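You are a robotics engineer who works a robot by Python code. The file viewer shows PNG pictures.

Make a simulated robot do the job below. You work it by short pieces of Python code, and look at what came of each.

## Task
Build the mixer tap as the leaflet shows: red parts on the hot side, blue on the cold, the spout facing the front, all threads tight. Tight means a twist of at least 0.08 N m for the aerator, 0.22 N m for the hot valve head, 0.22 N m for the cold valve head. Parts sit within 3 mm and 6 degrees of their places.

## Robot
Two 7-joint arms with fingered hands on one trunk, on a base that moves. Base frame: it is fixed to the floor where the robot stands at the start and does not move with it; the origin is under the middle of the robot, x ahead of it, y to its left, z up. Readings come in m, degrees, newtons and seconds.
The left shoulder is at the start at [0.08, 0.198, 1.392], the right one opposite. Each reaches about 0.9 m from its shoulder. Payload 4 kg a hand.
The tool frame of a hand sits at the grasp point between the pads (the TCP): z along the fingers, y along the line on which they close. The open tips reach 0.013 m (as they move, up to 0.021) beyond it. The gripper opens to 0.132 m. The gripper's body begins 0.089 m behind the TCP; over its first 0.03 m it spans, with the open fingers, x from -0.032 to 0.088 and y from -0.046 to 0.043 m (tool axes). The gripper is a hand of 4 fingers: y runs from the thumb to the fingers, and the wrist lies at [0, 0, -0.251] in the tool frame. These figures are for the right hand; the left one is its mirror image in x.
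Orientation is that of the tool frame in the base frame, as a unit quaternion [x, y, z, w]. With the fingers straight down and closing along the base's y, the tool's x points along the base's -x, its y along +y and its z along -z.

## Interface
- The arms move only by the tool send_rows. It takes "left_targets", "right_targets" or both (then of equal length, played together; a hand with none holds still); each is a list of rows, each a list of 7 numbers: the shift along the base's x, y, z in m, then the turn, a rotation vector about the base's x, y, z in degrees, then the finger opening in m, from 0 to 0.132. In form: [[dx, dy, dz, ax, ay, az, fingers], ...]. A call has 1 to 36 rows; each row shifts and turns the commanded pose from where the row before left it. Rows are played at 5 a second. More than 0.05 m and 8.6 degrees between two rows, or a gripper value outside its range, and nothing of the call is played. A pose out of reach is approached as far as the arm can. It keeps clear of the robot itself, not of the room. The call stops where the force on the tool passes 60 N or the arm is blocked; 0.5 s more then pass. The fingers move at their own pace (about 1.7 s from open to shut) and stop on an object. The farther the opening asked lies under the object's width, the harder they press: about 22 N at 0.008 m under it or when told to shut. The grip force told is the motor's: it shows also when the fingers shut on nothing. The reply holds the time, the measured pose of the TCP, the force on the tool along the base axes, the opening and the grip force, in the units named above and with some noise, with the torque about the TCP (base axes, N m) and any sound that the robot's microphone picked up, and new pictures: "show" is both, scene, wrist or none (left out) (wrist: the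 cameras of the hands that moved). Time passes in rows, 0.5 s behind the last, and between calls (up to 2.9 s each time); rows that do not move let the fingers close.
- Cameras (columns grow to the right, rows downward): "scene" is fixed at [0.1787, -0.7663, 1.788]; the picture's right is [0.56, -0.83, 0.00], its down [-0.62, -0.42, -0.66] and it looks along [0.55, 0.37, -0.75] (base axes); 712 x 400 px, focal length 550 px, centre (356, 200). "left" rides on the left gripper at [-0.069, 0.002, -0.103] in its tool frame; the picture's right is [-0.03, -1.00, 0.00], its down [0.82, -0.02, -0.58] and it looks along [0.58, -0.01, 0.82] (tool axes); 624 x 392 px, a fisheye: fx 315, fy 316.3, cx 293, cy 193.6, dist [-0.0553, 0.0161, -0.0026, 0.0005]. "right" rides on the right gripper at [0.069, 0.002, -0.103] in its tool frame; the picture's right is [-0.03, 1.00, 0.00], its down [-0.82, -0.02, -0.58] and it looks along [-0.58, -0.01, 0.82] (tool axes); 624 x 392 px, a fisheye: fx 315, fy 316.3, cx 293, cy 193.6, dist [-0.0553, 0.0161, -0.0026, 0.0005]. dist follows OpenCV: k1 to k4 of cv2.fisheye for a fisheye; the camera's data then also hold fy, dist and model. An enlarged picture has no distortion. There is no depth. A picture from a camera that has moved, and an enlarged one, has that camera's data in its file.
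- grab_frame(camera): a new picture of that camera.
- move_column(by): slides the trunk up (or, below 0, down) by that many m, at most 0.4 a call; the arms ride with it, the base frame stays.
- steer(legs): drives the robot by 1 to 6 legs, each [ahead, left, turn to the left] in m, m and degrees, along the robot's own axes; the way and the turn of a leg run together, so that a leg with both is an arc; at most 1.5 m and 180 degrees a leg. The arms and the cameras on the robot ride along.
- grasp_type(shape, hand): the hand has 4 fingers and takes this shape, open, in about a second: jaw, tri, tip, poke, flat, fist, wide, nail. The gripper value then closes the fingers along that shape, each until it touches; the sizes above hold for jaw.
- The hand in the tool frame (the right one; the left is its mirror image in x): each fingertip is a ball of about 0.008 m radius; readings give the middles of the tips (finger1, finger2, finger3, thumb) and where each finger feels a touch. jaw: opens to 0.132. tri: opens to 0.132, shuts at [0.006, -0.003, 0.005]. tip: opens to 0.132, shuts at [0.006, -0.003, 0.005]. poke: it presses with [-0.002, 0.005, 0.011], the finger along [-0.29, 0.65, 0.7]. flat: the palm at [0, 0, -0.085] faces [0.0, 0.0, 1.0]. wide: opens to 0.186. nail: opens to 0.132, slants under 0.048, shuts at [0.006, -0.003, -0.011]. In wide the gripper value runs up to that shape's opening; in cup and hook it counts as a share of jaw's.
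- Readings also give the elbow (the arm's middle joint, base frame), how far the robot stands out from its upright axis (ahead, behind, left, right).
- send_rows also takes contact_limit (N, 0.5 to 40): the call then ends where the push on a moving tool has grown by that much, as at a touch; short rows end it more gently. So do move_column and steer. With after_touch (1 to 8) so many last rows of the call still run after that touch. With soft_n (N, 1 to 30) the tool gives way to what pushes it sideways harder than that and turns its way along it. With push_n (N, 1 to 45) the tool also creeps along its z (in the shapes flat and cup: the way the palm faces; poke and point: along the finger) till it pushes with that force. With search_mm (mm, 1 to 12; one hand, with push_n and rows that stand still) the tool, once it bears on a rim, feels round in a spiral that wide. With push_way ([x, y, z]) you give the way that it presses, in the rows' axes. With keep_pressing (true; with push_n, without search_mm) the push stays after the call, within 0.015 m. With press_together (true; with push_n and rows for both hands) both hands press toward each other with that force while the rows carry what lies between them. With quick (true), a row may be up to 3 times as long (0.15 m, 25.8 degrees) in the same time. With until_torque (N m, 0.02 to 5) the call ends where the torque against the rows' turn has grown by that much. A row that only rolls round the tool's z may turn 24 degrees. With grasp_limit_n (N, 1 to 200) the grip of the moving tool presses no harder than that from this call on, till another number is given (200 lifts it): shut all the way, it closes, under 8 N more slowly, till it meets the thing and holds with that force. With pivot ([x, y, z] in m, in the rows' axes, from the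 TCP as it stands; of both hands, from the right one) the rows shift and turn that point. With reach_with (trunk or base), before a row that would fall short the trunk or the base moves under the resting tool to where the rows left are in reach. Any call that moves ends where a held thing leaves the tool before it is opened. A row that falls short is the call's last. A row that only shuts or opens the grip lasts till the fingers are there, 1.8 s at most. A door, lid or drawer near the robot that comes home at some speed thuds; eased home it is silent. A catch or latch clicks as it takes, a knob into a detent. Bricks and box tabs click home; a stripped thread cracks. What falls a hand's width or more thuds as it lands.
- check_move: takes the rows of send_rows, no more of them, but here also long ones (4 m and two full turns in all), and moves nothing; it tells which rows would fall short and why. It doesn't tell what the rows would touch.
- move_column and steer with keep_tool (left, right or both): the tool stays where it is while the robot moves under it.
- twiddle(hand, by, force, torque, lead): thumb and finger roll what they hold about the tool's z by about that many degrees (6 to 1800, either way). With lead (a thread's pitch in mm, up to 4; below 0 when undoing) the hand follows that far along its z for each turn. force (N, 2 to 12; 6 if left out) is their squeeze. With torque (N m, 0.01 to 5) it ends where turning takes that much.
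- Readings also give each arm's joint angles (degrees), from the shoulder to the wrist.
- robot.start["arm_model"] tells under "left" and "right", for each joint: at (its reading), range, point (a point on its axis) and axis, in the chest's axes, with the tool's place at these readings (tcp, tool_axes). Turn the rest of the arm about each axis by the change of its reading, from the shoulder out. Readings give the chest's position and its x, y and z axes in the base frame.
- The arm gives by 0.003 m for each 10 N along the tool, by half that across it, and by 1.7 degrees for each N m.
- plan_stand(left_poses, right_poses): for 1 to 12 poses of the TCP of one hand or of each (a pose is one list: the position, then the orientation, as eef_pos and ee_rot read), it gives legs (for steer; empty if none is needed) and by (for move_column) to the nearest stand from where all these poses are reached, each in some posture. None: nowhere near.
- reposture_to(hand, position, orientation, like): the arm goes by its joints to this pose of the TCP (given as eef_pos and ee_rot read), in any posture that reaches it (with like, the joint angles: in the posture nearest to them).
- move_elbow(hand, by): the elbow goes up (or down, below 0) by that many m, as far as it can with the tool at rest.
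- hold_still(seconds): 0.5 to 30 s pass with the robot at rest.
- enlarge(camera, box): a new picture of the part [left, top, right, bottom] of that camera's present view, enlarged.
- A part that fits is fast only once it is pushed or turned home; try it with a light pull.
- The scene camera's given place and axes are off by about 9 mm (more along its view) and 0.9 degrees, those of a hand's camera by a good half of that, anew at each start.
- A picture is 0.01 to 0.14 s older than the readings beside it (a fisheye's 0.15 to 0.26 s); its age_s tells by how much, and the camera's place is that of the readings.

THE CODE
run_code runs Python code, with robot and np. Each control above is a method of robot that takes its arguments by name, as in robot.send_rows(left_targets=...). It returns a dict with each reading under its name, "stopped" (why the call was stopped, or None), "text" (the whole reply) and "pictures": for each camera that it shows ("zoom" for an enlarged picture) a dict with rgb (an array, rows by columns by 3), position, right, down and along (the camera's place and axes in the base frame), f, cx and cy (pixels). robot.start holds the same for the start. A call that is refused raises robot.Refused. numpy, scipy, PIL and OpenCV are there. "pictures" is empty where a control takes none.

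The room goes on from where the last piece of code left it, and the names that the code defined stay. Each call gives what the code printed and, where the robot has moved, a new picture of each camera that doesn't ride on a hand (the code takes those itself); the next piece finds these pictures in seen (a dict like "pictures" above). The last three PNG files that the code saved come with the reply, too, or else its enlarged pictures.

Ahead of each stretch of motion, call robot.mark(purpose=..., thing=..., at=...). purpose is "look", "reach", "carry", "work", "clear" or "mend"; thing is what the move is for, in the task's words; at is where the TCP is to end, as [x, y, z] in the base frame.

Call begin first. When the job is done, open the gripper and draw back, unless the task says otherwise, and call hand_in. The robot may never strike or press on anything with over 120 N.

Request:
begin()

```text
The code runs in /workdir/runs/start0.
time_s: 0.0
left_eef_pos: [0.6208, 0.1402, 1.1289]
left_ee_rot: [0.0, 1.0, 0.0, 0.0]
left_force: [0.6, 0.5, -0.4]
left_torque: [0.01, 0.01, 0.04]
left_gripper_width: 0.1319
left_grip_force: 0.0
left_shape: jaw
left_fingertips: [[-0.0174, 0.0743, 0.0055], [0.0182, 0.0741, 0.0051], [0.0181, -0.074, 0.0058], [-0.0184, -0.0747, 0.0047]]
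left_joint angles: [-6.1, 29.2, 59.4, 27.9, 111.3, 157.9, -152.6]
left_elbow: [0.3303, 0.1727, 1.2781]
right_eef_pos: [0.361, -0.2859, 0.9866]
right_ee_rot: [0.0, 1.0, 0.0, 0.0]
right_force: [0.2, 0.4, -0.3]
right_torque: [0.01, -0.03, 0.02]
right_gripper_width: 0.1319
right_grip_force: 0.1
right_shape: jaw
right_fingertips: [[0.0178, 0.0739, 0.0055], [-0.018, 0.0736, 0.0041], [-0.0184, -0.0747, 0.0049], [0.0181, -0.0741, 0.0048]]
right_joint angles: [17.3, -40.5, 69.0, 88.4, 110.5, 158.9, 3.1]
right_elbow: [0.0835, -0.1952, 1.1331]
trunk travel left (down, up): [-0.801, 0.039]
robot x, y, heading: [0.0018, 0.0012, 0.0]
stands out: [0.714, 0.275, 0.275, 0.367]
chest position: [0.0026, 0.0001, 1.3914]
chest axes: [[1.0, 0.0, -0.0022], [0.0, 1.0, 0.0003], [0.0022, -0.0003, 1.0]]
at 0 s; pictures: scene
```

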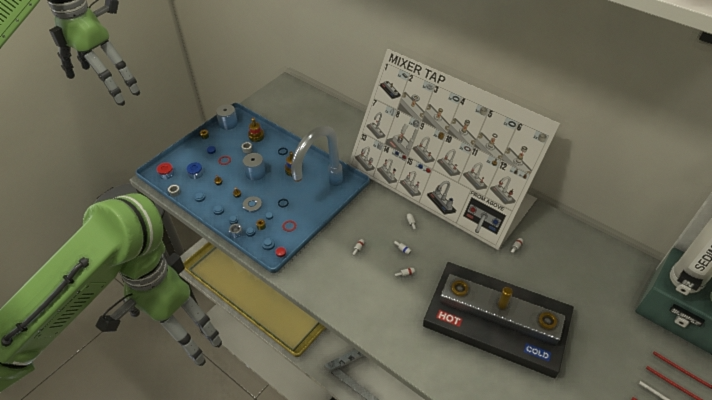

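```python
print(robot.start.keys())
print(robot.start['text'])
from PIL import Image
def save(p,name):
    Image.fromarray(np.asarray(p['rgb']).astype('uint8')).save(name)
z=robot.enlarge(camera='scene',box=[345,40,565,255]); p=z['pictures']['zoom']; print({k:v for k,v in p.items() if k!='rgb'}, p['rgb'].shape); save(p,'leaf.png')
z=robot.enlarge(camera='scene',box=[125,95,375,280]); p=z['pictures']['zoom']; save(p,'tray.png')
z=robot.enlarge(camera='scene',box=[415,255,585,385]); p=z['pictures']['zoom']; save(p,'body.png')
```

```text
dict_keys(['stopped', 'text', 'time_s', 'left_eef_pos', 'left_ee_rot', 'left_force', 'left_torque', 'left_gripper_width', 'left_grip_force', 'left_shape', 'left_fingertips', 'left_joint angles', 'left_elbow', 'right_eef_pos', 'right_ee_rot', 'right_force', 'right_torque', 'right_gripper_width', 'right_grip_force', 'right_shape', 'right_fingertips', 'right_joint angles', 'right_elbow', 'trunk travel left (down, up)', 'robot x, y, heading', 'stands out', 'chest position', 'chest axes', 'pictures', 'arm_model'])
time_s: 0.0
left_eef_pos: [0.6208, 0.1402, 1.1289]
left_ee_rot: [0.0, 1.0, 0.0, 0.0]
left_force: [0.6, 0.5, -0.4]
left_torque: [0.01, 0.01, 0.04]
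left_gripper_width: 0.1319
left_grip_force: 0.0
left_shape: jaw
left_fingertips: [[-0.0174, 0.0743, 0.0055], [0.0182, 0.0741, 0.0051], [0.0181, -0.074, 0.0058], [-0.0184, -0.0747, 0.0047]]
left_joint angles: [-6.1, 29.2, 59.4, 27.9, 111.3, 157.9, -152.6]
left_elbow: [0.3303, 0.1727, 1.2781]
right_eef_pos: [0.361, -0.2859, 0.9866]
right_ee_rot: [0.0, 1.0, 0.0, 0.0]
right_force: [0.2, 0.4, -0.3]
right_torque: [0.01, -0.03, 0.02]
right_gripper_width: 0.1319
right_grip_force: 0.1
right_shape: jaw
right_fingertips: [[0.0178, 0.0739, 0.0055], [-0.018, 0.0736, 0.0041], [-0.0184, -0.0747, 0.0049], [0.0181, -0.0741, 0.0048]]
right_joint angles: [17.3, -40.5, 69.0, 88.4, 110.5, 158.9, 3.1]
right_elbow: [0.0835, -0.1952, 1.1331]
trunk travel left (down, up): [-0.801, 0.039]
robot x, y, heading: [0.0018, 0.0012, 0.0]
stands out: [0.714, 0.275, 0.275, 0.367]
chest position: [0.0026, 0.0001, 1.3914]
chest axes: [[1.0, 0.0, -0.0022], [0.0, 1.0, 0.0003], [0.0022, -0.0003, 1.0]]
{'position': array([ 0.1787, -0.7663,  1.788 ]), 'right': array([ 0.5587, -0.8294,  0.    ]), 'down': array([-0.6211, -0.4183, -0.6628]), 'along': array([ 0.5497,  0.3703, -0.7488]), 'f': 1022.3, 'cx': 171.8, 'cy': 297.7, 'age_s': 0.033} (400, 712, 3)
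at 0 s; pictures: leaf.png, tray.png, body.png
```

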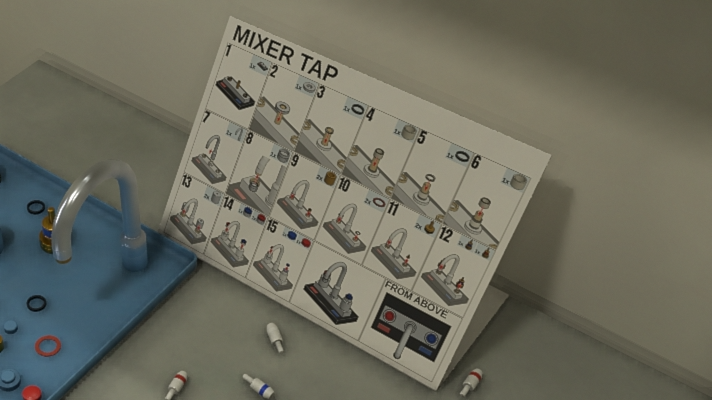

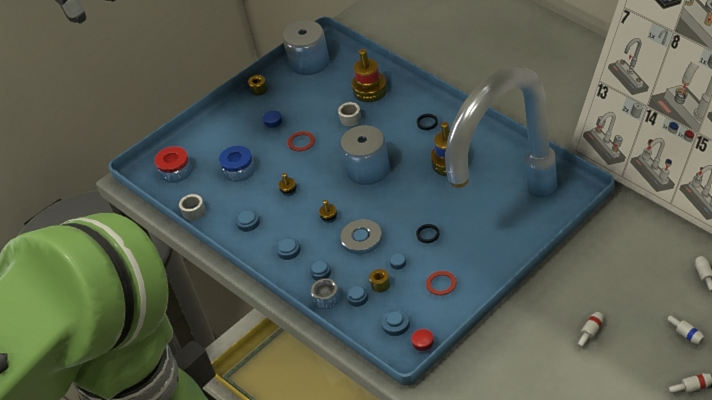

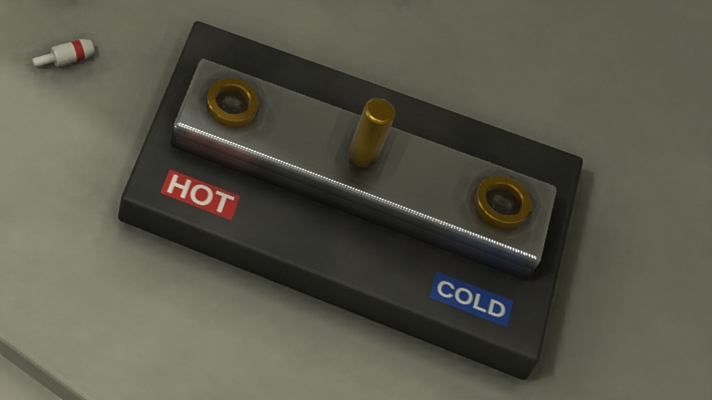

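```python
import cv2
def zoom(cam,box,name=None):
    z=robot.enlarge(camera=cam,box=box); p=z['pictures']['zoom']
    if name: save(p,name)
    return p
a=zoom('scene',[365,58,475,125],'a.png')
b=zoom('scene',[445,95,555,180],'b.png')
c=zoom('scene',[352,95,462,190],'c.png')
print(a['f'],b['f'],c['f'])
```

```text
3280.6 2585.9 2313.7
at 0 s; pictures: a.png, b.png, c.png
```

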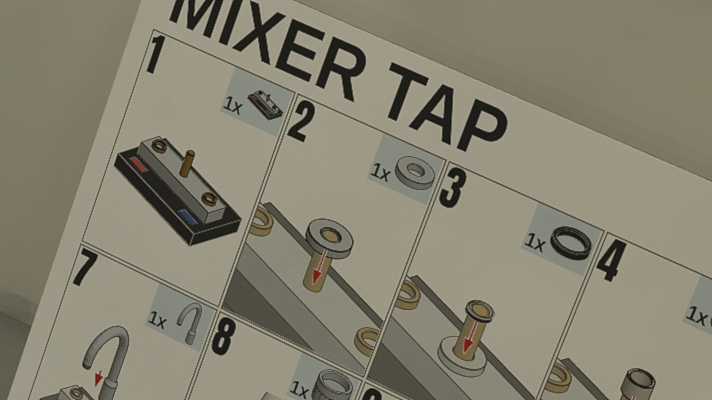

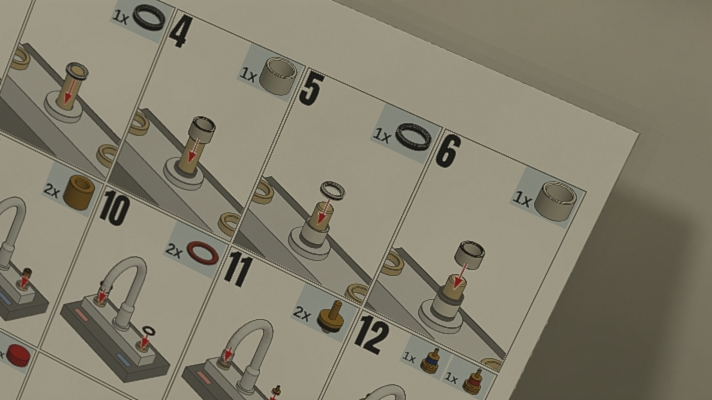

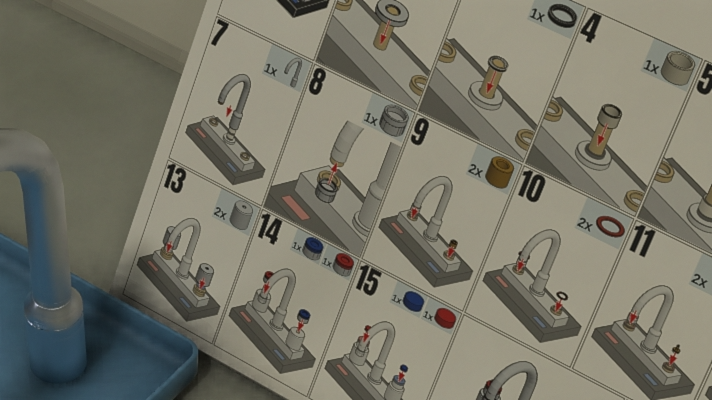

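```python
S=robot.start['pictures']['scene']
print({k:v for k,v in S.items() if k!='rgb'})
def mosaic(cam,box,scale=6,rep=1):
    # stitch zooms in scene pixel coords
    x0,y0,x1,y1=box
    W=int((x1-x0)*scale);H=int((y1-y0)*scale)
    acc=np.zeros((H,W,3));cnt=np.zeros((H,W,1))
    w=712/scale;h=400/scale
    xs=np.linspace(x0,x1-w,int(np.ceil((x1-x0-w)/(w*.9)))+1); ys=np.linspace(y0,y1-h,int(np.ceil((y1-y0-h)/(h*.9)))+1)
    for x in xs:
      for y in ys:
        for r in range(rep):
          p=zoom(cam,[int(x),int(y),int(x+w),int(y+h)])
          k=p['f']/S['f']
          M=np.array([[scale/k,0,scale*(S['cx']-p['cx']/k-x0)],[0,scale/k,scale*(S['cy']-p['cy']/k-y0)]])
          im=cv2.warpAffine(p['rgb'].astype(np.float32),M,(W,H),flags=cv2.INTER_CUBIC)
          m=np.zeros(p['rgb'].shape[:2],np.float32);m[2:-2,2:-2]=1
          m=cv2.warpAffine(m,M,(W,H))[...,None]
          acc+=im*m;cnt+=m
    return (acc/np.maximum(cnt,1e-6)).clip(0,255).astype('uint8')
L=mosaic('scene',[345,40,570,255],rep=2)
src=(np.array([[388,49],[560,122],[497,249],[349,163]])-[345,40])*6
Hm=cv2.getPerspectiveTransform(src.astype('f4'),np.array([[20,20],[1700,20],[1700,1220],[20,1220]],'f4'))
Lr=cv2.warpPerspective(L,Hm,(1720,1240),flags=cv2.INTER_CUBIC)
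Image.fromarray((Lr*1.5).clip(0,255).astype('uint8')).save('leaf.png')
```

```text
{'position': array([ 0.1787, -0.7663,  1.788 ]), 'right': array([ 0.5587, -0.8294,  0.    ]), 'down': array([-0.6211, -0.4183, -0.6628]), 'along': array([ 0.5497,  0.3703, -0.7488]), 'f': 549.5, 'cx': 356.0, 'cy': 200.0, 'age_s': 0.033}
at 0 s; pictures: leaf.png
```

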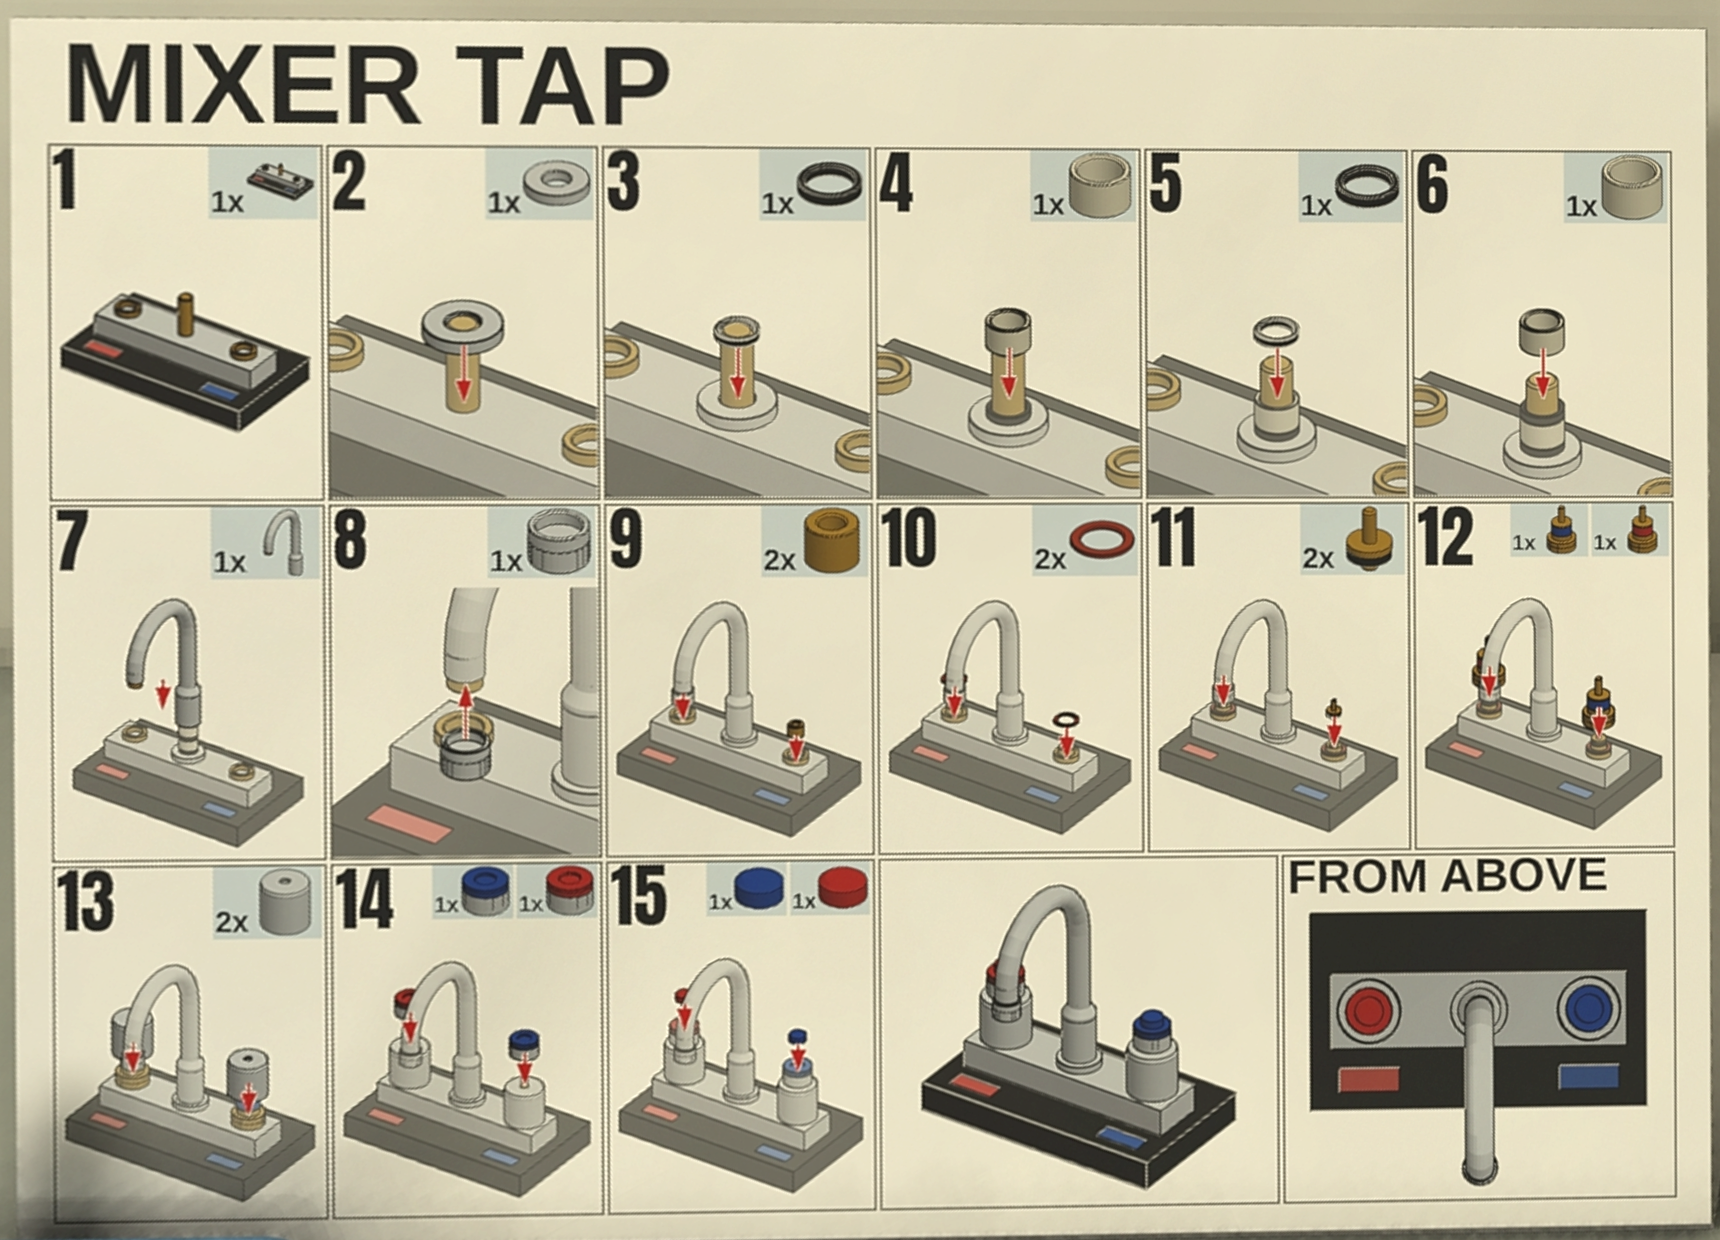

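```python
T=mosaic('scene',[125,95,375,280],rep=2)
Image.fromarray((T*1.3).clip(0,255).astype('uint8')).save('tray.png')
r=robot.grab_frame(camera='left'); pl=r['pictures']['left']; save(pl,'l.png'); print({k:v for k,v in pl.items() if k!='rgb'})
r=robot.grab_frame(camera='right'); pr=r['pictures']['right']; save(pr,'r.png'); print({k:v for k,v in pr.items() if k!='rgb'})
print(robot.start['arm_model'])
```

```text
{'position': array([0.689 , 0.141 , 1.2331]), 'right': array([ 2.530e-02, -9.997e-01,  7.000e-04]), 'down': array([-0.8165, -0.0202,  0.577 ]), 'along': array([-0.5768, -0.0152, -0.8168]), 'f': 315.0, 'cx': 293.0, 'cy': 193.6, 'fy': 316.3, 'dist': array([-0.0553,  0.0161, -0.0026,  0.0005]), 'model': 'fisheye', 'age_s': 0.228}
{'position': array([ 0.2917, -0.2822,  1.0898]), 'right': array([ 0.0238,  0.9997, -0.001 ]), 'down': array([ 0.8162, -0.0189,  0.5774]), 'along': array([ 0.5773, -0.0146, -0.8164]), 'f': 315.0, 'cx': 293.0, 'cy': 193.6, 'fy': 316.3, 'dist': array([-0.0553,  0.0161, -0.0026,  0.0005]), 'model': 'fisheye', 'age_s': 0.19}
{'left': {'at': [-6.12, 29.23, 59.39, 27.87, 111.32, 157.92, -152.56], 'range': [[-107.0, 107.0], [-66.0, 124.0], [-26.0, 95.0], [2.0, 147.0], [-164.0, 164.0], [-164.0, 164.0], [-172.0, 172.0]], 'point': [[0.0767, 0.198, 0.1003], [0.0769, 0.198, 0.0002], [0.1588, 0.1892, -0.1461], [0.3265, 0.1712, -0.1138], [0.4294, 0.1602, -0.1022], [0.6138, 0.1405, -0.0092], [0.6141, 0.1404, -0.0792]], 'axis': [[-0.0022, 0.0003, 1.0], [-0.1065, -0.9943, 0.0001], [-0.1065, -0.9943, 0.0001], [-0.1065, -0.9943, 0.0001], [-0.8889, 0.0952, -0.4481], [-0.7705, 0.3992, 0.497], [-0.0038, 0.0006, 1.0]], 'slides': [False, False, False, False, False, False, False], 'tcp': [0.6148, 0.1403, -0.2606], 'tool_axes': [[-1.0, -0.0002, -0.0038], [-0.0002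, 1.0, -0.0006], [0.0038, -0.0006, -1.0]]}, 'right': {'at': [17.34, -40.55, 68.95, 88.37, 110.46, 158.9, 3.1], 'range': [[-107.0, 107.0], [-66.0, 124.0], [-26.0, 95.0], [2.0, 147.0], [-164.0, 164.0], [-164.0, 164.0], [-172.0, 172.0]], 'point': [[0.0767, -0.197, 0.1004], [0.0769, -0.1971, 0.0004], [-0.027, -0.1646, -0.1275], [0.0798, -0.1979, -0.2578], [0.1785, -0.2287, -0.2458], [0.3551, -0.2839, -0.1519], [0.3553, -0.2839, -0.2219]], 'axis': [[0.0022, -0.0003, -1.0], [-0.298, -0.9546, -0.0003], [-0.298, -0.9546, -0.0003], [-0.298, -0.9546, -0.0003], [0.8512, -0.2659, 0.4525], [0.8665, 0.0468, -0.497], [0.0036, -0.0002, -1.0]], 'slides': [False, False, False, False, False, False, False], 'tcp': [0.356, -0.2839, -0.4032], 'tool_axes': [[-1.0, 0.0, -0.0036], [0.0, 1.0, -0.0002], [0.0036, -0.0002, -1.0]]}}
at 0 s; pictures: tray.png, l.png, r.png
```

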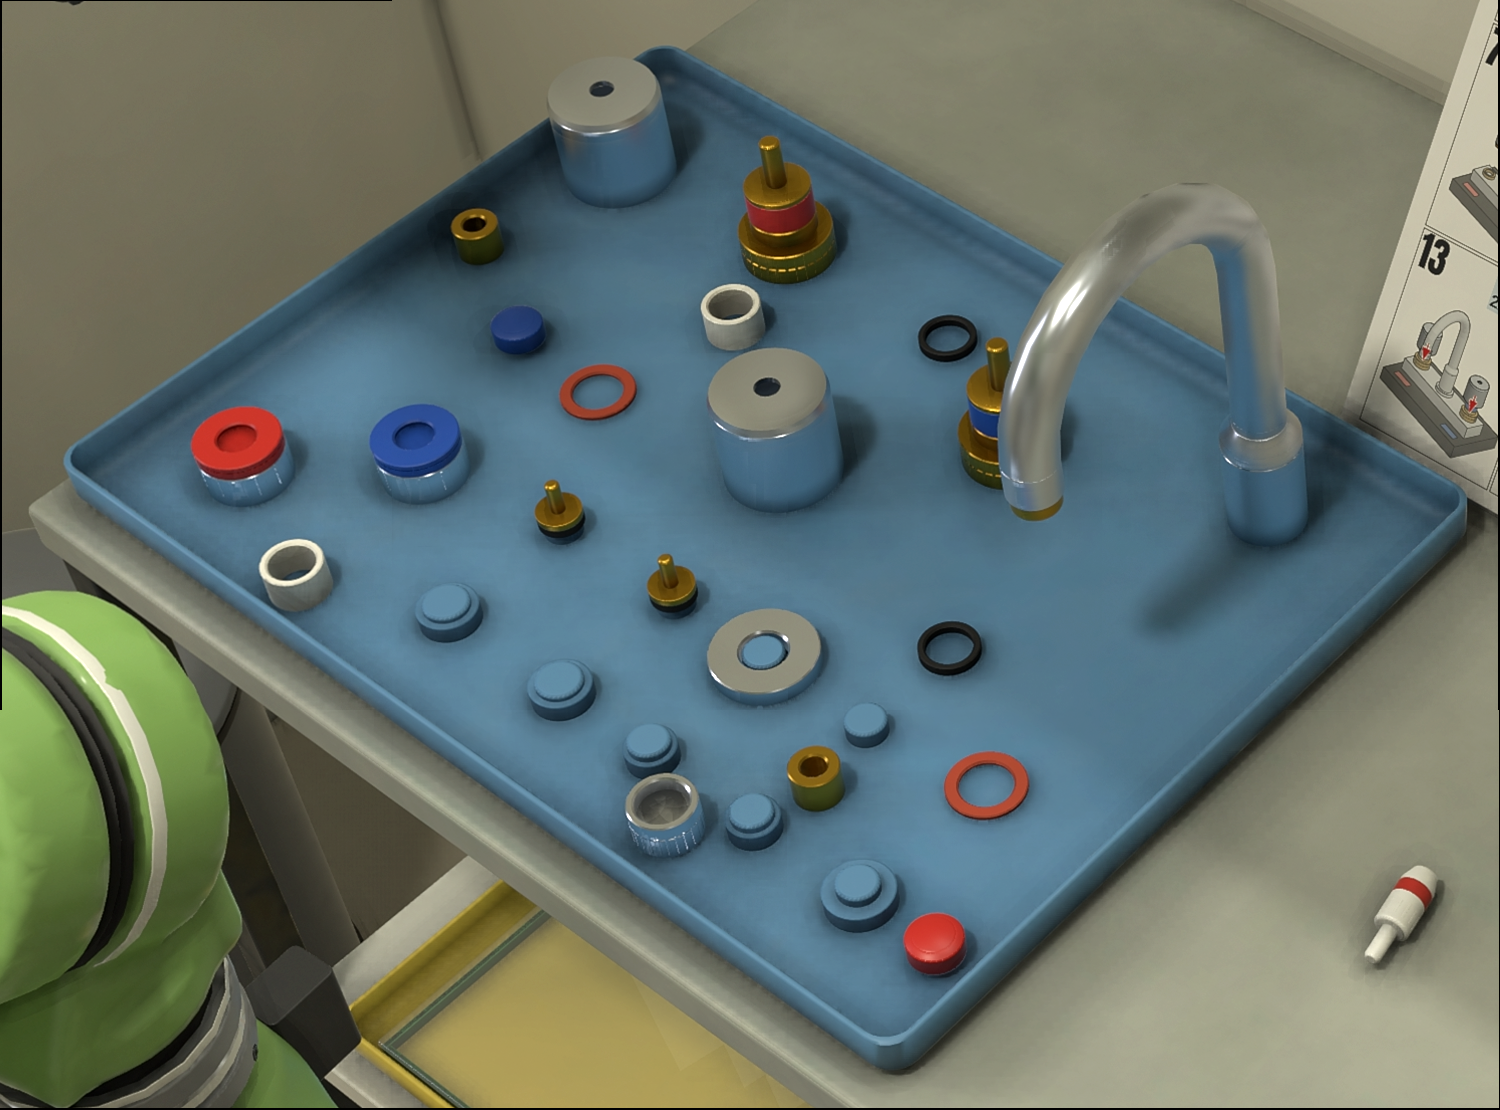

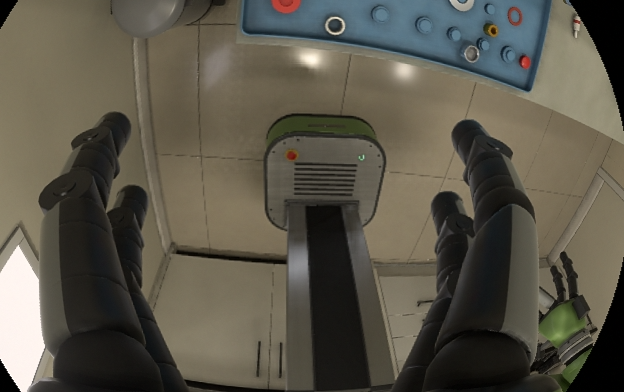

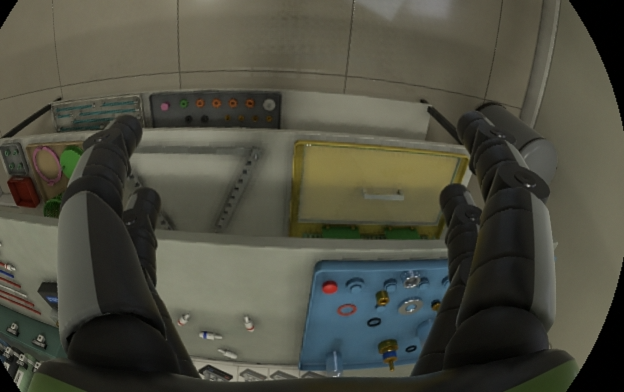

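```python
from scipy.spatial.transform import Rotation as Rot
np.set_printoptions(precision=4,suppress=True,linewidth=160)
def ray(p,u,v):
    if p.get('model')=='fisheye':
        K=np.array([[p['f'],0,p['cx']],[0,p['fy'],p['cy']],[0,0,1.]])
        x=(u-p['cx'])/p['f'];y=(v-p['cy'])/p['fy'];td=np.hypot(x,y);t=td;k=p['dist']
        for i in range(20): t=td/(1+k[0]*t**2+k[1]*t**4+k[2]*t**6+k[3]*t**8)
        s=np.sin(t)/max(td,1e-9); d=np.array([x*s,y*s,np.cos(t)])
    else:
        d=np.array([(u-p['cx'])/p['f'],(v-p['cy'])/p.get('fy',p['f']),1.])
    d=d[0]*p['right']+d[1]*p['down']+d[2]*p['along']
    return np.array(p['position']),d/np.linalg.norm(d)
def proj(p,X):
    X=np.atleast_2d(X)-p['position']; c=np.stack([X@p['right'],X@p['down'],X@p['along']],1)
    if p.get('model')=='fisheye':
        r=np.hypot(c[:,0],c[:,1]);t=np.arctan2(r,c[:,2]);k=p['dist']
        td=t*(1+k[0]*t**2+k[1]*t**4+k[2]*t**6+k[3]*t**8)/np.maximum(r,1e-9)
        return np.stack([p['cx']+p['f']*c[:,0]*td,p['cy']+p['fy']*c[:,1]*td],1)
    return np.stack([p['cx']+p['f']*c[:,0]/c[:,2],p['cy']+p.get('fy',p['f'])*c[:,1]/c[:,2]],1)
def tri(rays):
    A=np.zeros((3,3));b=np.zeros(3)
    for o,d in rays:
        M=np.eye(3)-np.outer(d,d);A+=M;b+=M@o
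    X=np.linalg.solve(A,b)
    return X,[round(float(np.linalg.norm(np.cross(X-o,d))),4) for o,d in rays]
def onz(r,z):
    o,d=r; return o+d*(z-o[2])/d[2]
def tr(u,v): return ray(S,125+u/6,95+v/6)
print('redcap',tri([tr(934,935),ray(pl,525,62),ray(pr,330,287)]))
print('washer',tri([tr(986,785),ray(pl,515,15),ray(pr,347,310)]))
print('seat',tri([tr(814,765),ray(pl,492,30),ray(pr,382,297)]))
print('aer',tri([tr(662,798),ray(pl,472,53),ray(pr,413,278)]))
print('sleeve',tri([tr(293,563),ray(pl,335,24)]))
zoom('left',[230,0,560,110],'l.png');zoom('right',[290,250,480,385],'r.png')
```

```text
redcap (array([ 0.6671, -0.2361,  0.8131]), [0.0108, 0.0039, 0.0095])
washer (array([ 0.7393, -0.2029,  0.8062]), [0.0083, 0.0033, 0.0072])
seat (array([ 0.701 , -0.1509,  0.8156]), [0.0121, 0.0046, 0.0109])
aer (array([ 0.655 , -0.1147,  0.8199]), [0.0116, 0.0055, 0.0126])
sleeve (array([0.6664, 0.0861, 0.8311]), [0.0035, 0.0035])
at 0 s; pictures: l.png, r.png
```

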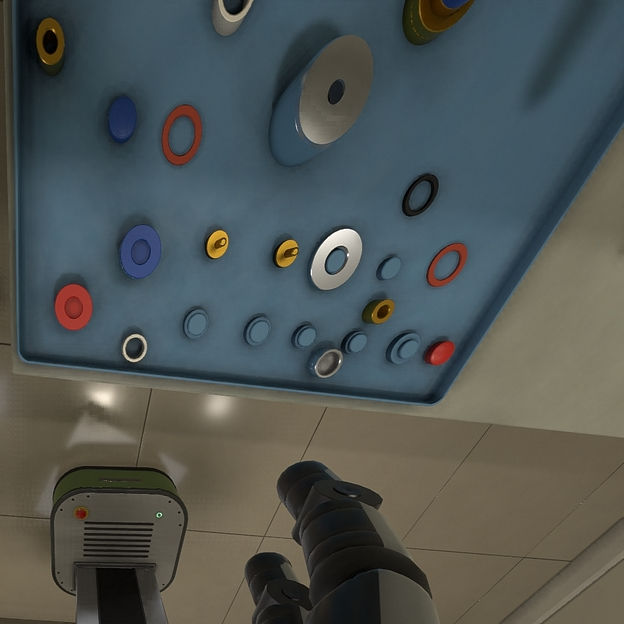

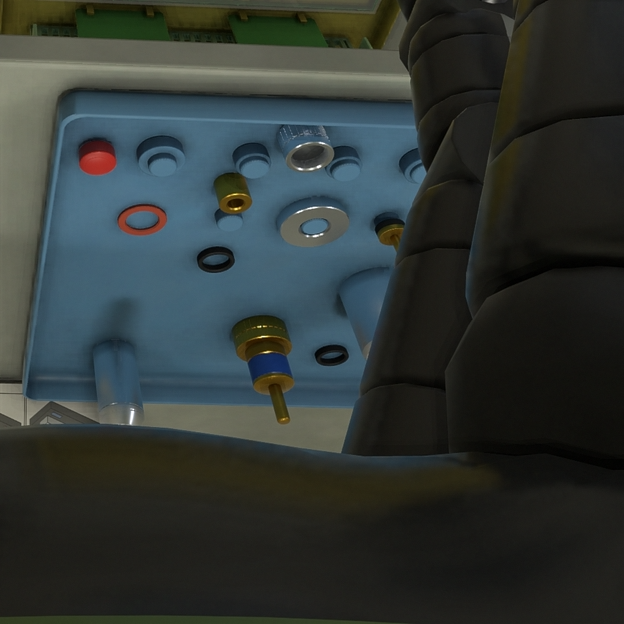

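```python
pts={'flange':(764,650,.812),'o1':(949,647,.807),'o2':(948,337,.807),'sl1':(293,563,.82),'sl2':(731,304,.82),'spoutbase':(1266,512,.805),'aer':(662,798,.82),
'seat1':(814,765,.82),'seat2':(475,223,.82),'w1':(986,785,.806),'w2':(598,391,.806),'j1':(671,582,.815),'j2':(558,510,.815),'hr':(787,250,.805),'hb':(1003,455,.805),
'sh1':(766,386,.85),'sh2':(601,89,.85),'kr':(237,437,.825),'kb':(415,435,.825),'cr':(934,935,.813),'cb':(517,323,.813),'trayc1':(890,1055,.81),'trayc2':(70,460,.81),'trayc3':(665,48,.81),'trayc4':(1465,495,.81)}
for k,(u,v,z) in pts.items(): print(k,onz(tr(u,v),z))
for k,(u,v,z) in {'hot':(460,287,.86),'cold':(548,320,.86),'pin':(504,304,.855),'c1':(423,323,.82),'c2':(556,373,.82),'c3':(574,306,.82),'c4':(448,262,.82),'leafL':(349,163,.8),'leafR':(497,249,.8),'edge1':(130,180,.8),'edge2':(440,399,.8),'back':(288,71,.8)}.items(): print(k,onz(ray(S,u,v),z))
B=mosaic('scene',[415,250,585,385],rep=2)
Image.fromarray((B*1.4).clip(0,255).astype('uint8')).save('body.png')
Image.fromarray(cv2.resize(S['rgb'],None,fx=2,fy=2,interpolation=cv2.INTER_CUBIC)).save('s.png')
```

```text
flange [ 0.7498 -0.0867  0.812 ]
o1 [ 0.7948 -0.1428  0.807 ]
o2 [ 0.9333 -0.0302  0.807 ]
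sl1 [0.6751 0.0943 0.82  ]
sl2 [0.8872 0.0504 0.82  ]
spoutbase [ 0.9265 -0.2031  0.805 ]
aer [ 0.6677 -0.1093  0.82  ]
seat1 [ 0.7118 -0.1462  0.82  ]
seat2 [0.8637 0.1787 0.82  ]
w1 [ 0.7487 -0.1981  0.806 ]
w2 [0.825  0.0729 0.806 ]
j1 [ 0.7547 -0.0341  0.815 ]
j2 [0.7587 0.031  0.815 ]
hr [0.9386 0.0658 0.805 ]
hb [ 0.8919 -0.0929  0.805 ]
sh1 [ 0.8363 -0.0193  0.85  ]
sh2 [0.9387 0.1664 0.85  ]
kr [0.7095 0.1612 0.825 ]
kb [0.7513 0.1013 0.825 ]
cr [ 0.6789 -0.2304  0.813 ]
cb [0.8319 0.1247 0.813 ]
trayc1 [ 0.6307 -0.2491  0.81  ]
trayc2 [0.6696 0.2231 0.81  ]
trayc3 [1.0102 0.202  0.81  ]
trayc4 [ 0.9763 -0.2682  0.81  ]
hot [ 0.7843 -0.6064  0.86  ]
cold [ 0.8115 -0.7776  0.86  ]
pin [ 0.8005 -0.694   0.855 ]
c1 [ 0.6953 -0.5769  0.82  ]
c2 [ 0.7423 -0.8303  0.82  ]
c3 [ 0.8981 -0.8098  0.82  ]
c4 [ 0.8524 -0.5498  0.82  ]
leafL [ 0.9987 -0.1924  0.8   ]
leafR [ 0.9585 -0.6193  0.8   ]
edge1 [0.6457 0.2244 0.8   ]
edge2 [ 0.5885 -0.6744  0.8   ]
back [1.2219 0.185  0.8   ]
at 0 s; pictures: body.png, s.png
```

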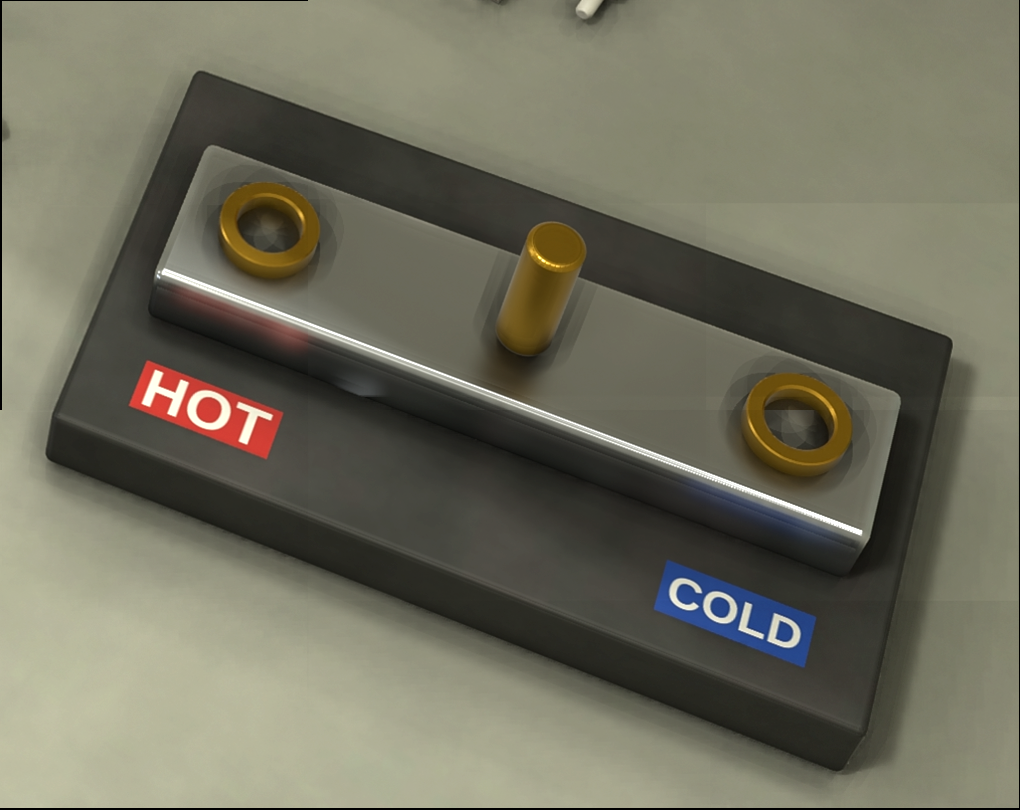

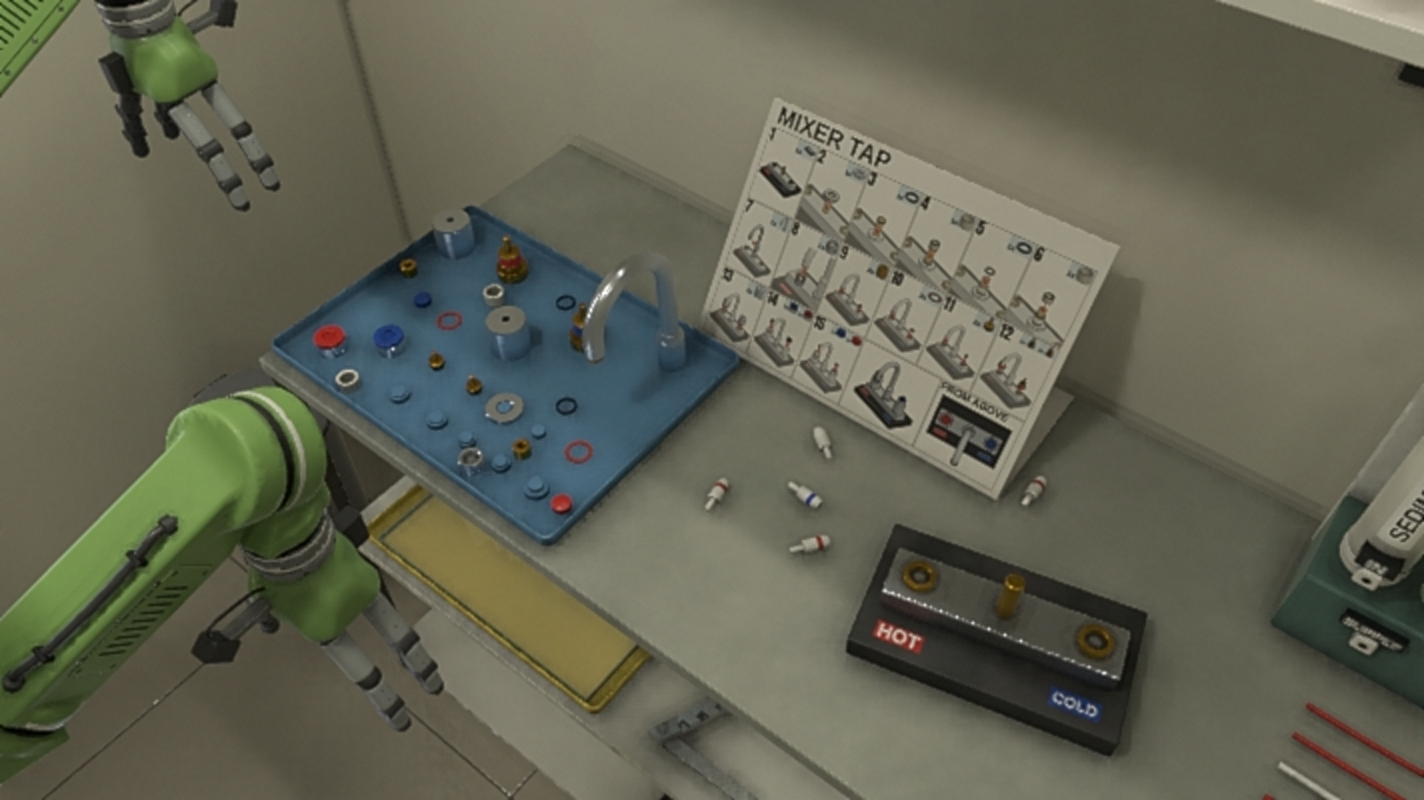

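```python
for u,v in [(140,45),(150,180),(168,250),(266,150),(385,150),(325,115),(270,215)]:
    print('L',u,v,onz(ray(pl,u,v),0.0),onz(ray(pl,u,v),0.25))
print('shelf above'); 
for u,v in [(612,0),(711,28)]:
    o,d=ray(S,u,v)
    for x in (0.8,0.9,1.0,1.1): print(o+d*(x-o[0])/d[0])
print('under'); 
for u,v in [(300,130),(300,91),(300,238),(150,128),(150,232),(460,140),(420,100)]:
    o,d=ray(pr,u,v); print(u,v,[onz((o,d),z) for z in (0.8,0.55,0.2)])
print(tri([ray(S,297,354),ray(pr,298,142)]))
zoom('left',[200,90,450,392],'l.png');zoom('right',[150,40,560,260],'r.png');zoom('scene',[560,0,712,400],'s.png')
```

```text
L 140 45 [0.5584 0.7756 0.    ] [0.5849 0.6469 0.25  ]
L 150 180 [-0.1159  0.8424  0.    ] [0.0472 0.7002 0.25  ]
L 168 250 [-0.6124  0.8565  0.    ] [-0.3485  0.7115  0.25  ]
L 266 150 [0.0495 0.243  0.    ] [0.1792 0.2223 0.25  ]
L 385 150 [ 0.0697 -0.2932  0.    ] [ 0.1953 -0.2051  0.25  ]
L 325 115 [ 0.2218 -0.0055  0.    ] [0.3165 0.0242 0.25  ]
L 270 215 [-0.3165  0.2309  0.    ] [-0.1126  0.2127  0.25  ]
shelf above
[ 0.8    -0.6847  1.4836]
[ 0.9    -0.6715  1.4346]
[ 1.     -0.6584  1.3856]
[ 1.1    -0.6452  1.3367]
[ 0.8    -0.7858  1.4836]
[ 0.9    -0.7889  1.4347]
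[ 1.     -0.792   1.3857]
[ 1.1    -0.7951  1.3367]
under
300 130 [array([ 0.4192, -0.2785,  0.8   ]), array([ 0.5292, -0.2754,  0.55  ]), array([ 0.6831, -0.2709,  0.2   ])]
300 91 [array([ 0.3781, -0.2779,  0.8   ]), array([ 0.4526, -0.2742,  0.55  ]), array([ 0.557, -0.269,  0.2  ])]
300 238 [array([ 0.5652, -0.2802,  0.8   ]), array([ 0.8011, -0.2784,  0.55  ]), array([ 1.1313, -0.276 ,  0.2   ])]
150 128 [array([ 0.407 , -0.4391,  0.8   ]), array([ 0.5065, -0.5745,  0.55  ]), array([ 0.6457, -0.7641,  0.2   ])]
150 232 [array([ 0.556 , -0.4839,  0.8   ]), array([ 0.784 , -0.6579,  0.55  ]), array([ 1.1032, -0.9015,  0.2   ])]
460 140 [array([ 0.4271, -0.0969,  0.8   ]), array([0.5439, 0.0629, 0.55  ]), array([0.7075, 0.2866, 0.2   ])]
420 100 [array([ 0.3838, -0.1558,  0.8   ]), array([ 0.4632, -0.0467,  0.55  ]), array([0.5744, 0.1059, 0.2   ])]
(array([ 0.6259, -0.2746,  0.4284]), [0.0122, 0.0122])
at 0 s; pictures: l.png, r.png, s.png
```

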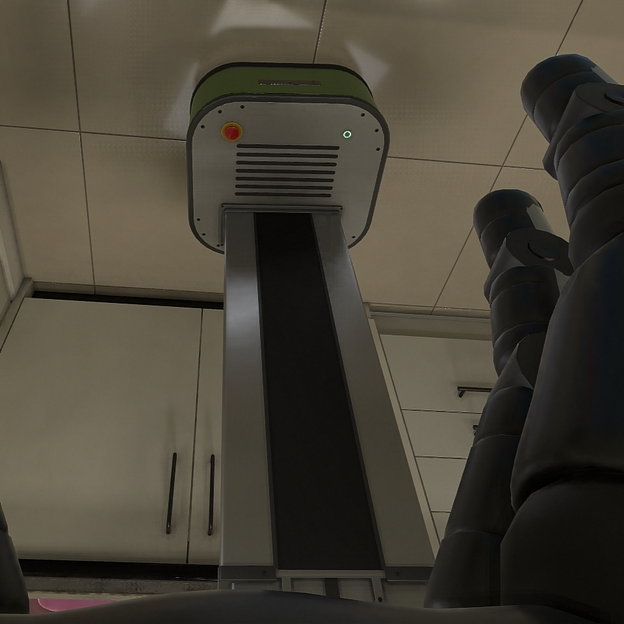

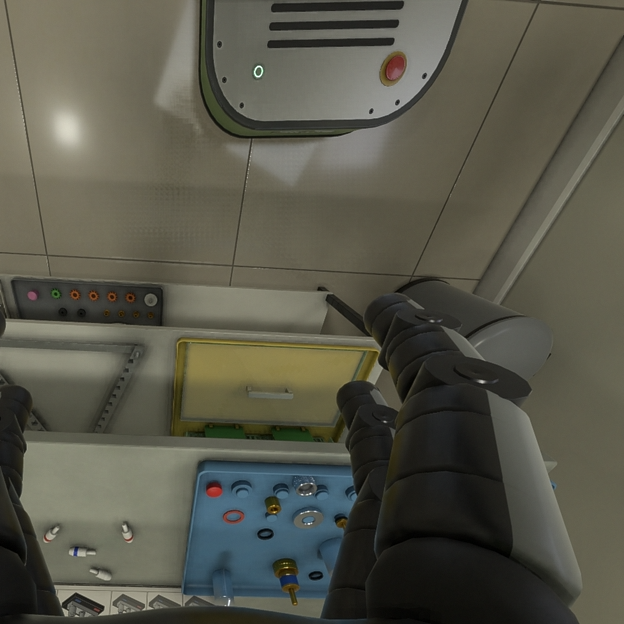

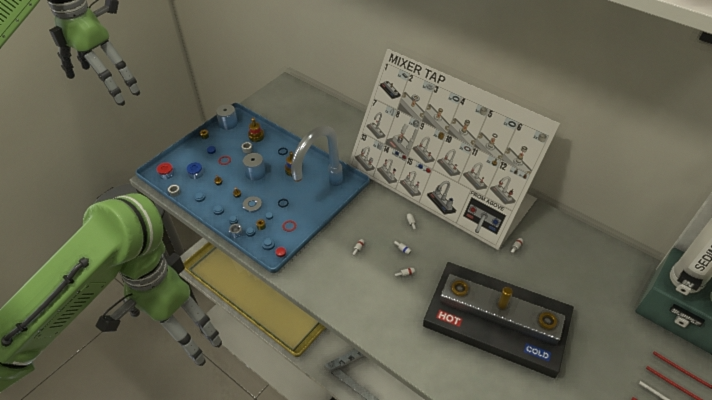

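```python
rs=[robot.grab_frame(camera='right') for i in range(8)]
print(rs[0].keys()); print(rs[0]['text'])
P=np.array([r['pictures']['right']['position'] for r in rs]); A=np.array([r['pictures']['right']['along'] for r in rs]); print(P.mean(0),P.std(0),A.mean(0),A.std(0))
AM=robot.start['arm_model']
def fk(side,q,full=False):
    m=AM[side]; R=np.eye(3); t=np.zeros(3); pts=[]
    for i in range(7):
        p=np.array(m['point'][i]); a=np.array(m['axis'][i]); a=a/np.linalg.norm(a)
        pts.append(R@p+t)
        Ri=Rot.from_rotvec(a*np.radians(q[i]-m['at'][i])).as_matrix()
        t=t+R@(p-Ri@p); R=R@Ri
    X=R@np.array(m['tcp'])+t; Rt=R@np.array(m['tool_axes']).T
    return (X,Rt,np.array(pts)) if full else (X,Rt)
from scipy.optimize import least_squares
def ik(side,X,Rt,chest,head=0,q0=None):
    Rc=Rot.from_euler('z',head,degrees=True).as_matrix()
    Xc=Rc.T@(np.array(X)-chest); Rtc=Rc.T@Rt
    m=AM[side]; rg=np.array(m['range']); q0=np.array(m['at'] if q0 is None else q0,float)
    def f(q):
        x,r=fk(side,q); return np.r_[(x-Xc)*1000,Rot.from_matrix(r@Rtc.T).as_rotvec()*300,(q-q0)*0.002]
    s=least_squares(f,np.clip(q0,rg[:,0]+.1,rg[:,1]-.1),bounds=(rg[:,0],rg[:,1]))
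    return s.x,np.linalg.norm(s.fun[:6])
R0=Rot.from_quat([0,1,0,0]).as_matrix()
def Ryaw(a): return Rot.from_euler('z',a,degrees=True).as_matrix()@R0
for cz in (1.15,1.25,1.3):
  for nm,X in {'flange':(.75,-.087,.81),'o2':(.933,-.03,.80),'sl2':(.887,.05,.81),'aer':(.668,-.11,.81),'pin':(.8,-.694,.86),'pinhi':(.8,-.694,1.05)}.items():
    q,e=ik('right',X,Ryaw(0),np.array([.31,-.08,cz])); print(cz,nm,q.round(0),round(e,1))
def pose(X,a): return list(X)+list(Rot.from_matrix(Ryaw(a)).as_quat())
print(robot.plan_stand(right_poses=[pose((.75,-.087,.81),0),pose((.933,-.03,.80),0),pose((.887,.05,.81),0),pose((.8,-.694,.86),0),pose((.8,-.694,1.0),0),pose((.675,.094,.81),0)]))
```

```text
dict_keys(['stopped', 'text', 'taken', 'pictures'])
taken
[ 0.2917 -0.2822  1.0898] [0. 0. 0.] [ 0.5773 -0.0146 -0.8164] [0. 0. 0.]
1.15 flange [-28. -15.  80.  53. 106. 164.  43.] 0.0
1.15 o2 [-24.  49.  17.  39. 131. 133.  65.] 0.0
1.15 sl2 [-33.  49.  17.  41. 129. 136.  72.] 0.0
1.15 aer [-31. -42.  94.  67. 106. 164.  46.] 0.0
1.15 pin [ 45.  45.  31.  36. 120. 147. -15.] 0.0
1.15 pinhi [ 45.  70.  41.   6. 106. 164. -30.] 0.0
1.25 flange [-28.  -5.  41.  77. 117. 151.  55.] 0.0
1.25 o2 [-24.  52.   6.  31. 145. 109.  79.] 0.0
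1.25 sl2 [-33.  50.   9.  33. 143. 112.  86.] 0.0
1.25 aer [-31. -21.  45.  94. 109. 160.  50.] 0.0
1.25 pin [ 45.  43.  22.  37. 135. 127.  -0.] 0.0
1.25 pinhi [ 45.  53.  41.  24. 109. 161. -26.] 0.0
1.3 flange [-28.  -5.  38.  73. 130. 135.  68.] 0.0
1.3 o2 [-24.  67. -12.  19. 154.  88.  89.] 1.7
1.3 sl2 [-33.  59.  -3.  24. 151.  96.  94.] 0.0
1.3 aer [-31. -22.  41.  89. 127. 139.  67.] 0.0
1.3 pin [ 45.  44.  15.  34. 142. 115.   6.] 0.0
1.3 pinhi [ 45.  48.  35.  32. 114. 154. -21.] 0.0
{'stopped': None, 'text': 'legs: [[0.3, -0.15, 0.0], [0.0, 0.0, 30.0]]\nby: -0.2', 'legs': [[0.3, -0.15, 0.0], [0.0, 0.0, 30.0]], 'by': -0.2, 'pictures': {}}
at 0 s; pictures: scene
```

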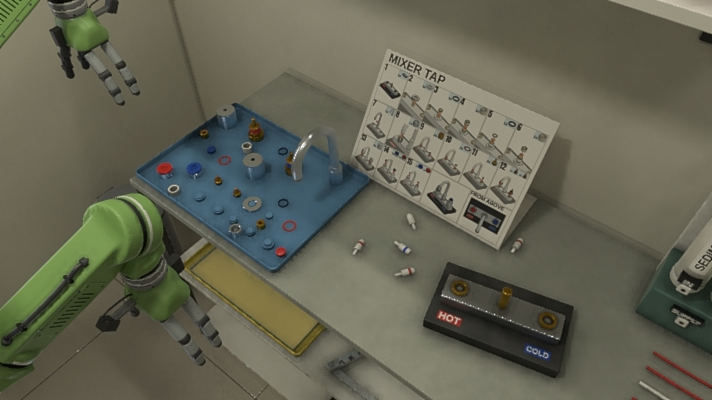

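```python
ZL=zoom('left',[230,0,560,110]); ZR=zoom('right',[290,250,480,385])
obsL={'seat2':(50,42),'cb':(122,118),'w2':(182,134),'sh1':(336,91),'kb':(140,251),'kr':(73,307),'sl1':(134,347),'flange':(336,259),'o1':(420,194),'w1':(447,264),'seat1':(382,311),'aer':(328,363),'cr':(442,353),'p1':(197,322),'p2':(258,329),'p3':(305,335),'p4':(356,342),'p5':(406,346),'p6':(390,267)}
obsR={'cr':(97,162),'w1':(142,219),'seat1':(235,203),'o1':(216,260),'flange':(314,226),'aer':(309,155),'o2':(331,356),'hbt':(283,420),'p5':(161,161),'p4':(254,166),'p3':(346,167),'p6':(230,222)}
obsS={k:pts[k][:2] for k in pts if not k.startswith('tray') and k not in('hr','hb','spoutbase')}
obsS.update({'p1':(448,603),'p2':(560,681),'p3':(651,741),'p4':(753,811),'p5':(857,882),'p6':(866,718),'hbt':(997,344),'o1':(949,644),'o2':(948,334),'kr':(237,433),'kb':(415,431)})
obsS={k:(125+u/6,95+v/6) for k,(u,v) in obsS.items()}
def corr(p,c,Rt=np.eye(3)):
    # c: shift(3), rotvec(3) in frame Rt
    q=dict(p); R=Rot.from_rotvec(Rt@c[3:]).as_matrix()
    q['position']=np.array(p['position'])+Rt@c[:3]
    for k in('right','down','along'): q[k]=R@p[k]
    return q
names=[k for k in obsS if k in obsL or k in obsR]
X0=np.array([tri([ray(S,*obsS[k])]+([ray(ZL,*obsL[k])] if k in obsL else [])+([ray(ZR,*obsR[k])] if k in obsR else []))[0] for k in names])
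sig=np.r_[[.005]*3,[.009]*3,[.003]*3,[.005]*3,[.003]*3,[.005]*3]
def res(x):
    cs=[corr(S,x[:6]),corr(ZL,x[6:12],R0),corr(ZR,x[12:18],R0)];X=x[18:].reshape(-1,3);r=[x[:18]/sig]
    for c,o,s in zip(cs,(obsS,obsL,obsR),(.25,.8,1.0)):
        for i,k in enumerate(names):
            if k in o: r.append((proj(c,X[i])[0]-o[k])/s)
    ix=lambda k:X[names.index(k)][2]
    r.append(np.array([ix('w1')-ix('w2'),ix('o1')-ix('o2'),ix('cr')-ix('cb'),ix('seat1')-ix('seat2'),ix('kr')-ix('kb')])/.0005)
    return np.concatenate(r)
s=least_squares(res,np.r_[np.zeros(18),X0.ravel()]); print(s.cost,s.x[:18].reshape(3,6))
CS=s.x[:6];CL=s.x[6:12];CR=s.x[12:18]
PP=dict(zip(names,s.x[18:].reshape(-1,3)))
for k in PP: print(k,PP[k])
Sc=corr(S,CS)
zt=PP['w1'][2]-0.002
def trc(u,v): return ray(Sc,125+u/6,95+v/6)
for k,(u,v,z) in {'hot':(415+269/6,250+224/6,.86),'cold':(415+798/6,250+418/6,.86),'pin':(415+524/6,250+330/6,.852),'edge1':(130,180,zt-.003),'edge2':(440,399,zt-.003),'edge3':(270,277,zt-.003)}.items(): print(k,onz(ray(Sc,u,v),z))
sb=onz(trc(1267,508),zt);print('spout base',sb)
for z in (.88,.9,.91,.92,.93,.94): X=onz(trc(1037,500),z); print(X,np.linalg.norm(X[:2]-sb[:2]))
```

```text
18.386621837343196 [[-0.009  -0.0019  0.0018 -0.0032  0.0077  0.0011]
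 [ 0.0033  0.0004  0.0009  0.0005  0.0046  0.002 ]
 [-0.0065  0.0003 -0.0003  0.0021  0.0023 -0.0014]]
flange [ 0.7299 -0.0946  0.8124]
o1 [ 0.7745 -0.1504  0.8089]
o2 [ 0.9111 -0.04    0.809 ]
sl1 [0.6559 0.0866 0.8188]
aer [ 0.647  -0.1183  0.8217]
seat1 [ 0.6921 -0.1532  0.8204]
seat2 [0.841  0.1675 0.8204]
w1 [ 0.7292 -0.2051  0.8066]
w2 [0.8039 0.0628 0.8066]
sh1 [ 0.8128 -0.0312  0.854 ]
kr [0.6883 0.1496 0.829 ]
kb [0.7298 0.0904 0.829 ]
cr [ 0.6583 -0.2384  0.8156]
cb [0.8087 0.1126 0.8156]
p1 [0.6783 0.0248 0.8131]
p2 [ 0.6738 -0.0393  0.8121]
p3 [ 0.6703 -0.089   0.8125]
p4 [ 0.6658 -0.1446  0.8138]
p5 [ 0.6627 -0.1991  0.8128]
p6 [ 0.7258 -0.149   0.8113]
hbt [ 0.8717 -0.1044  0.8696]
hot [ 0.7648 -0.6113  0.86  ]
cold [ 0.7939 -0.7815  0.86  ]
pin [ 0.7801 -0.6965  0.852 ]
edge1 [0.6249 0.2133 0.8016]
edge2 [ 0.5704 -0.6793  0.8016]
edge3 [ 0.5998 -0.2552  0.8016]
spout base [ 0.9073 -0.2094  0.8046]
[ 0.8056 -0.1775  0.88  ] 0.10665908927992551
[ 0.7916 -0.1904  0.9   ] 0.11728458069129485
[ 0.7846 -0.1969  0.91  ] 0.12336315177368345
[ 0.7776 -0.2034  0.92  ] 0.12985872046538463
[ 0.7706 -0.2099  0.93  ] 0.13671186146067604
[ 0.7636 -0.2164  0.94  ] 0.14387148628183863
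at 0 s; pictures: 071_zoom.png, 072_zoom.png
```

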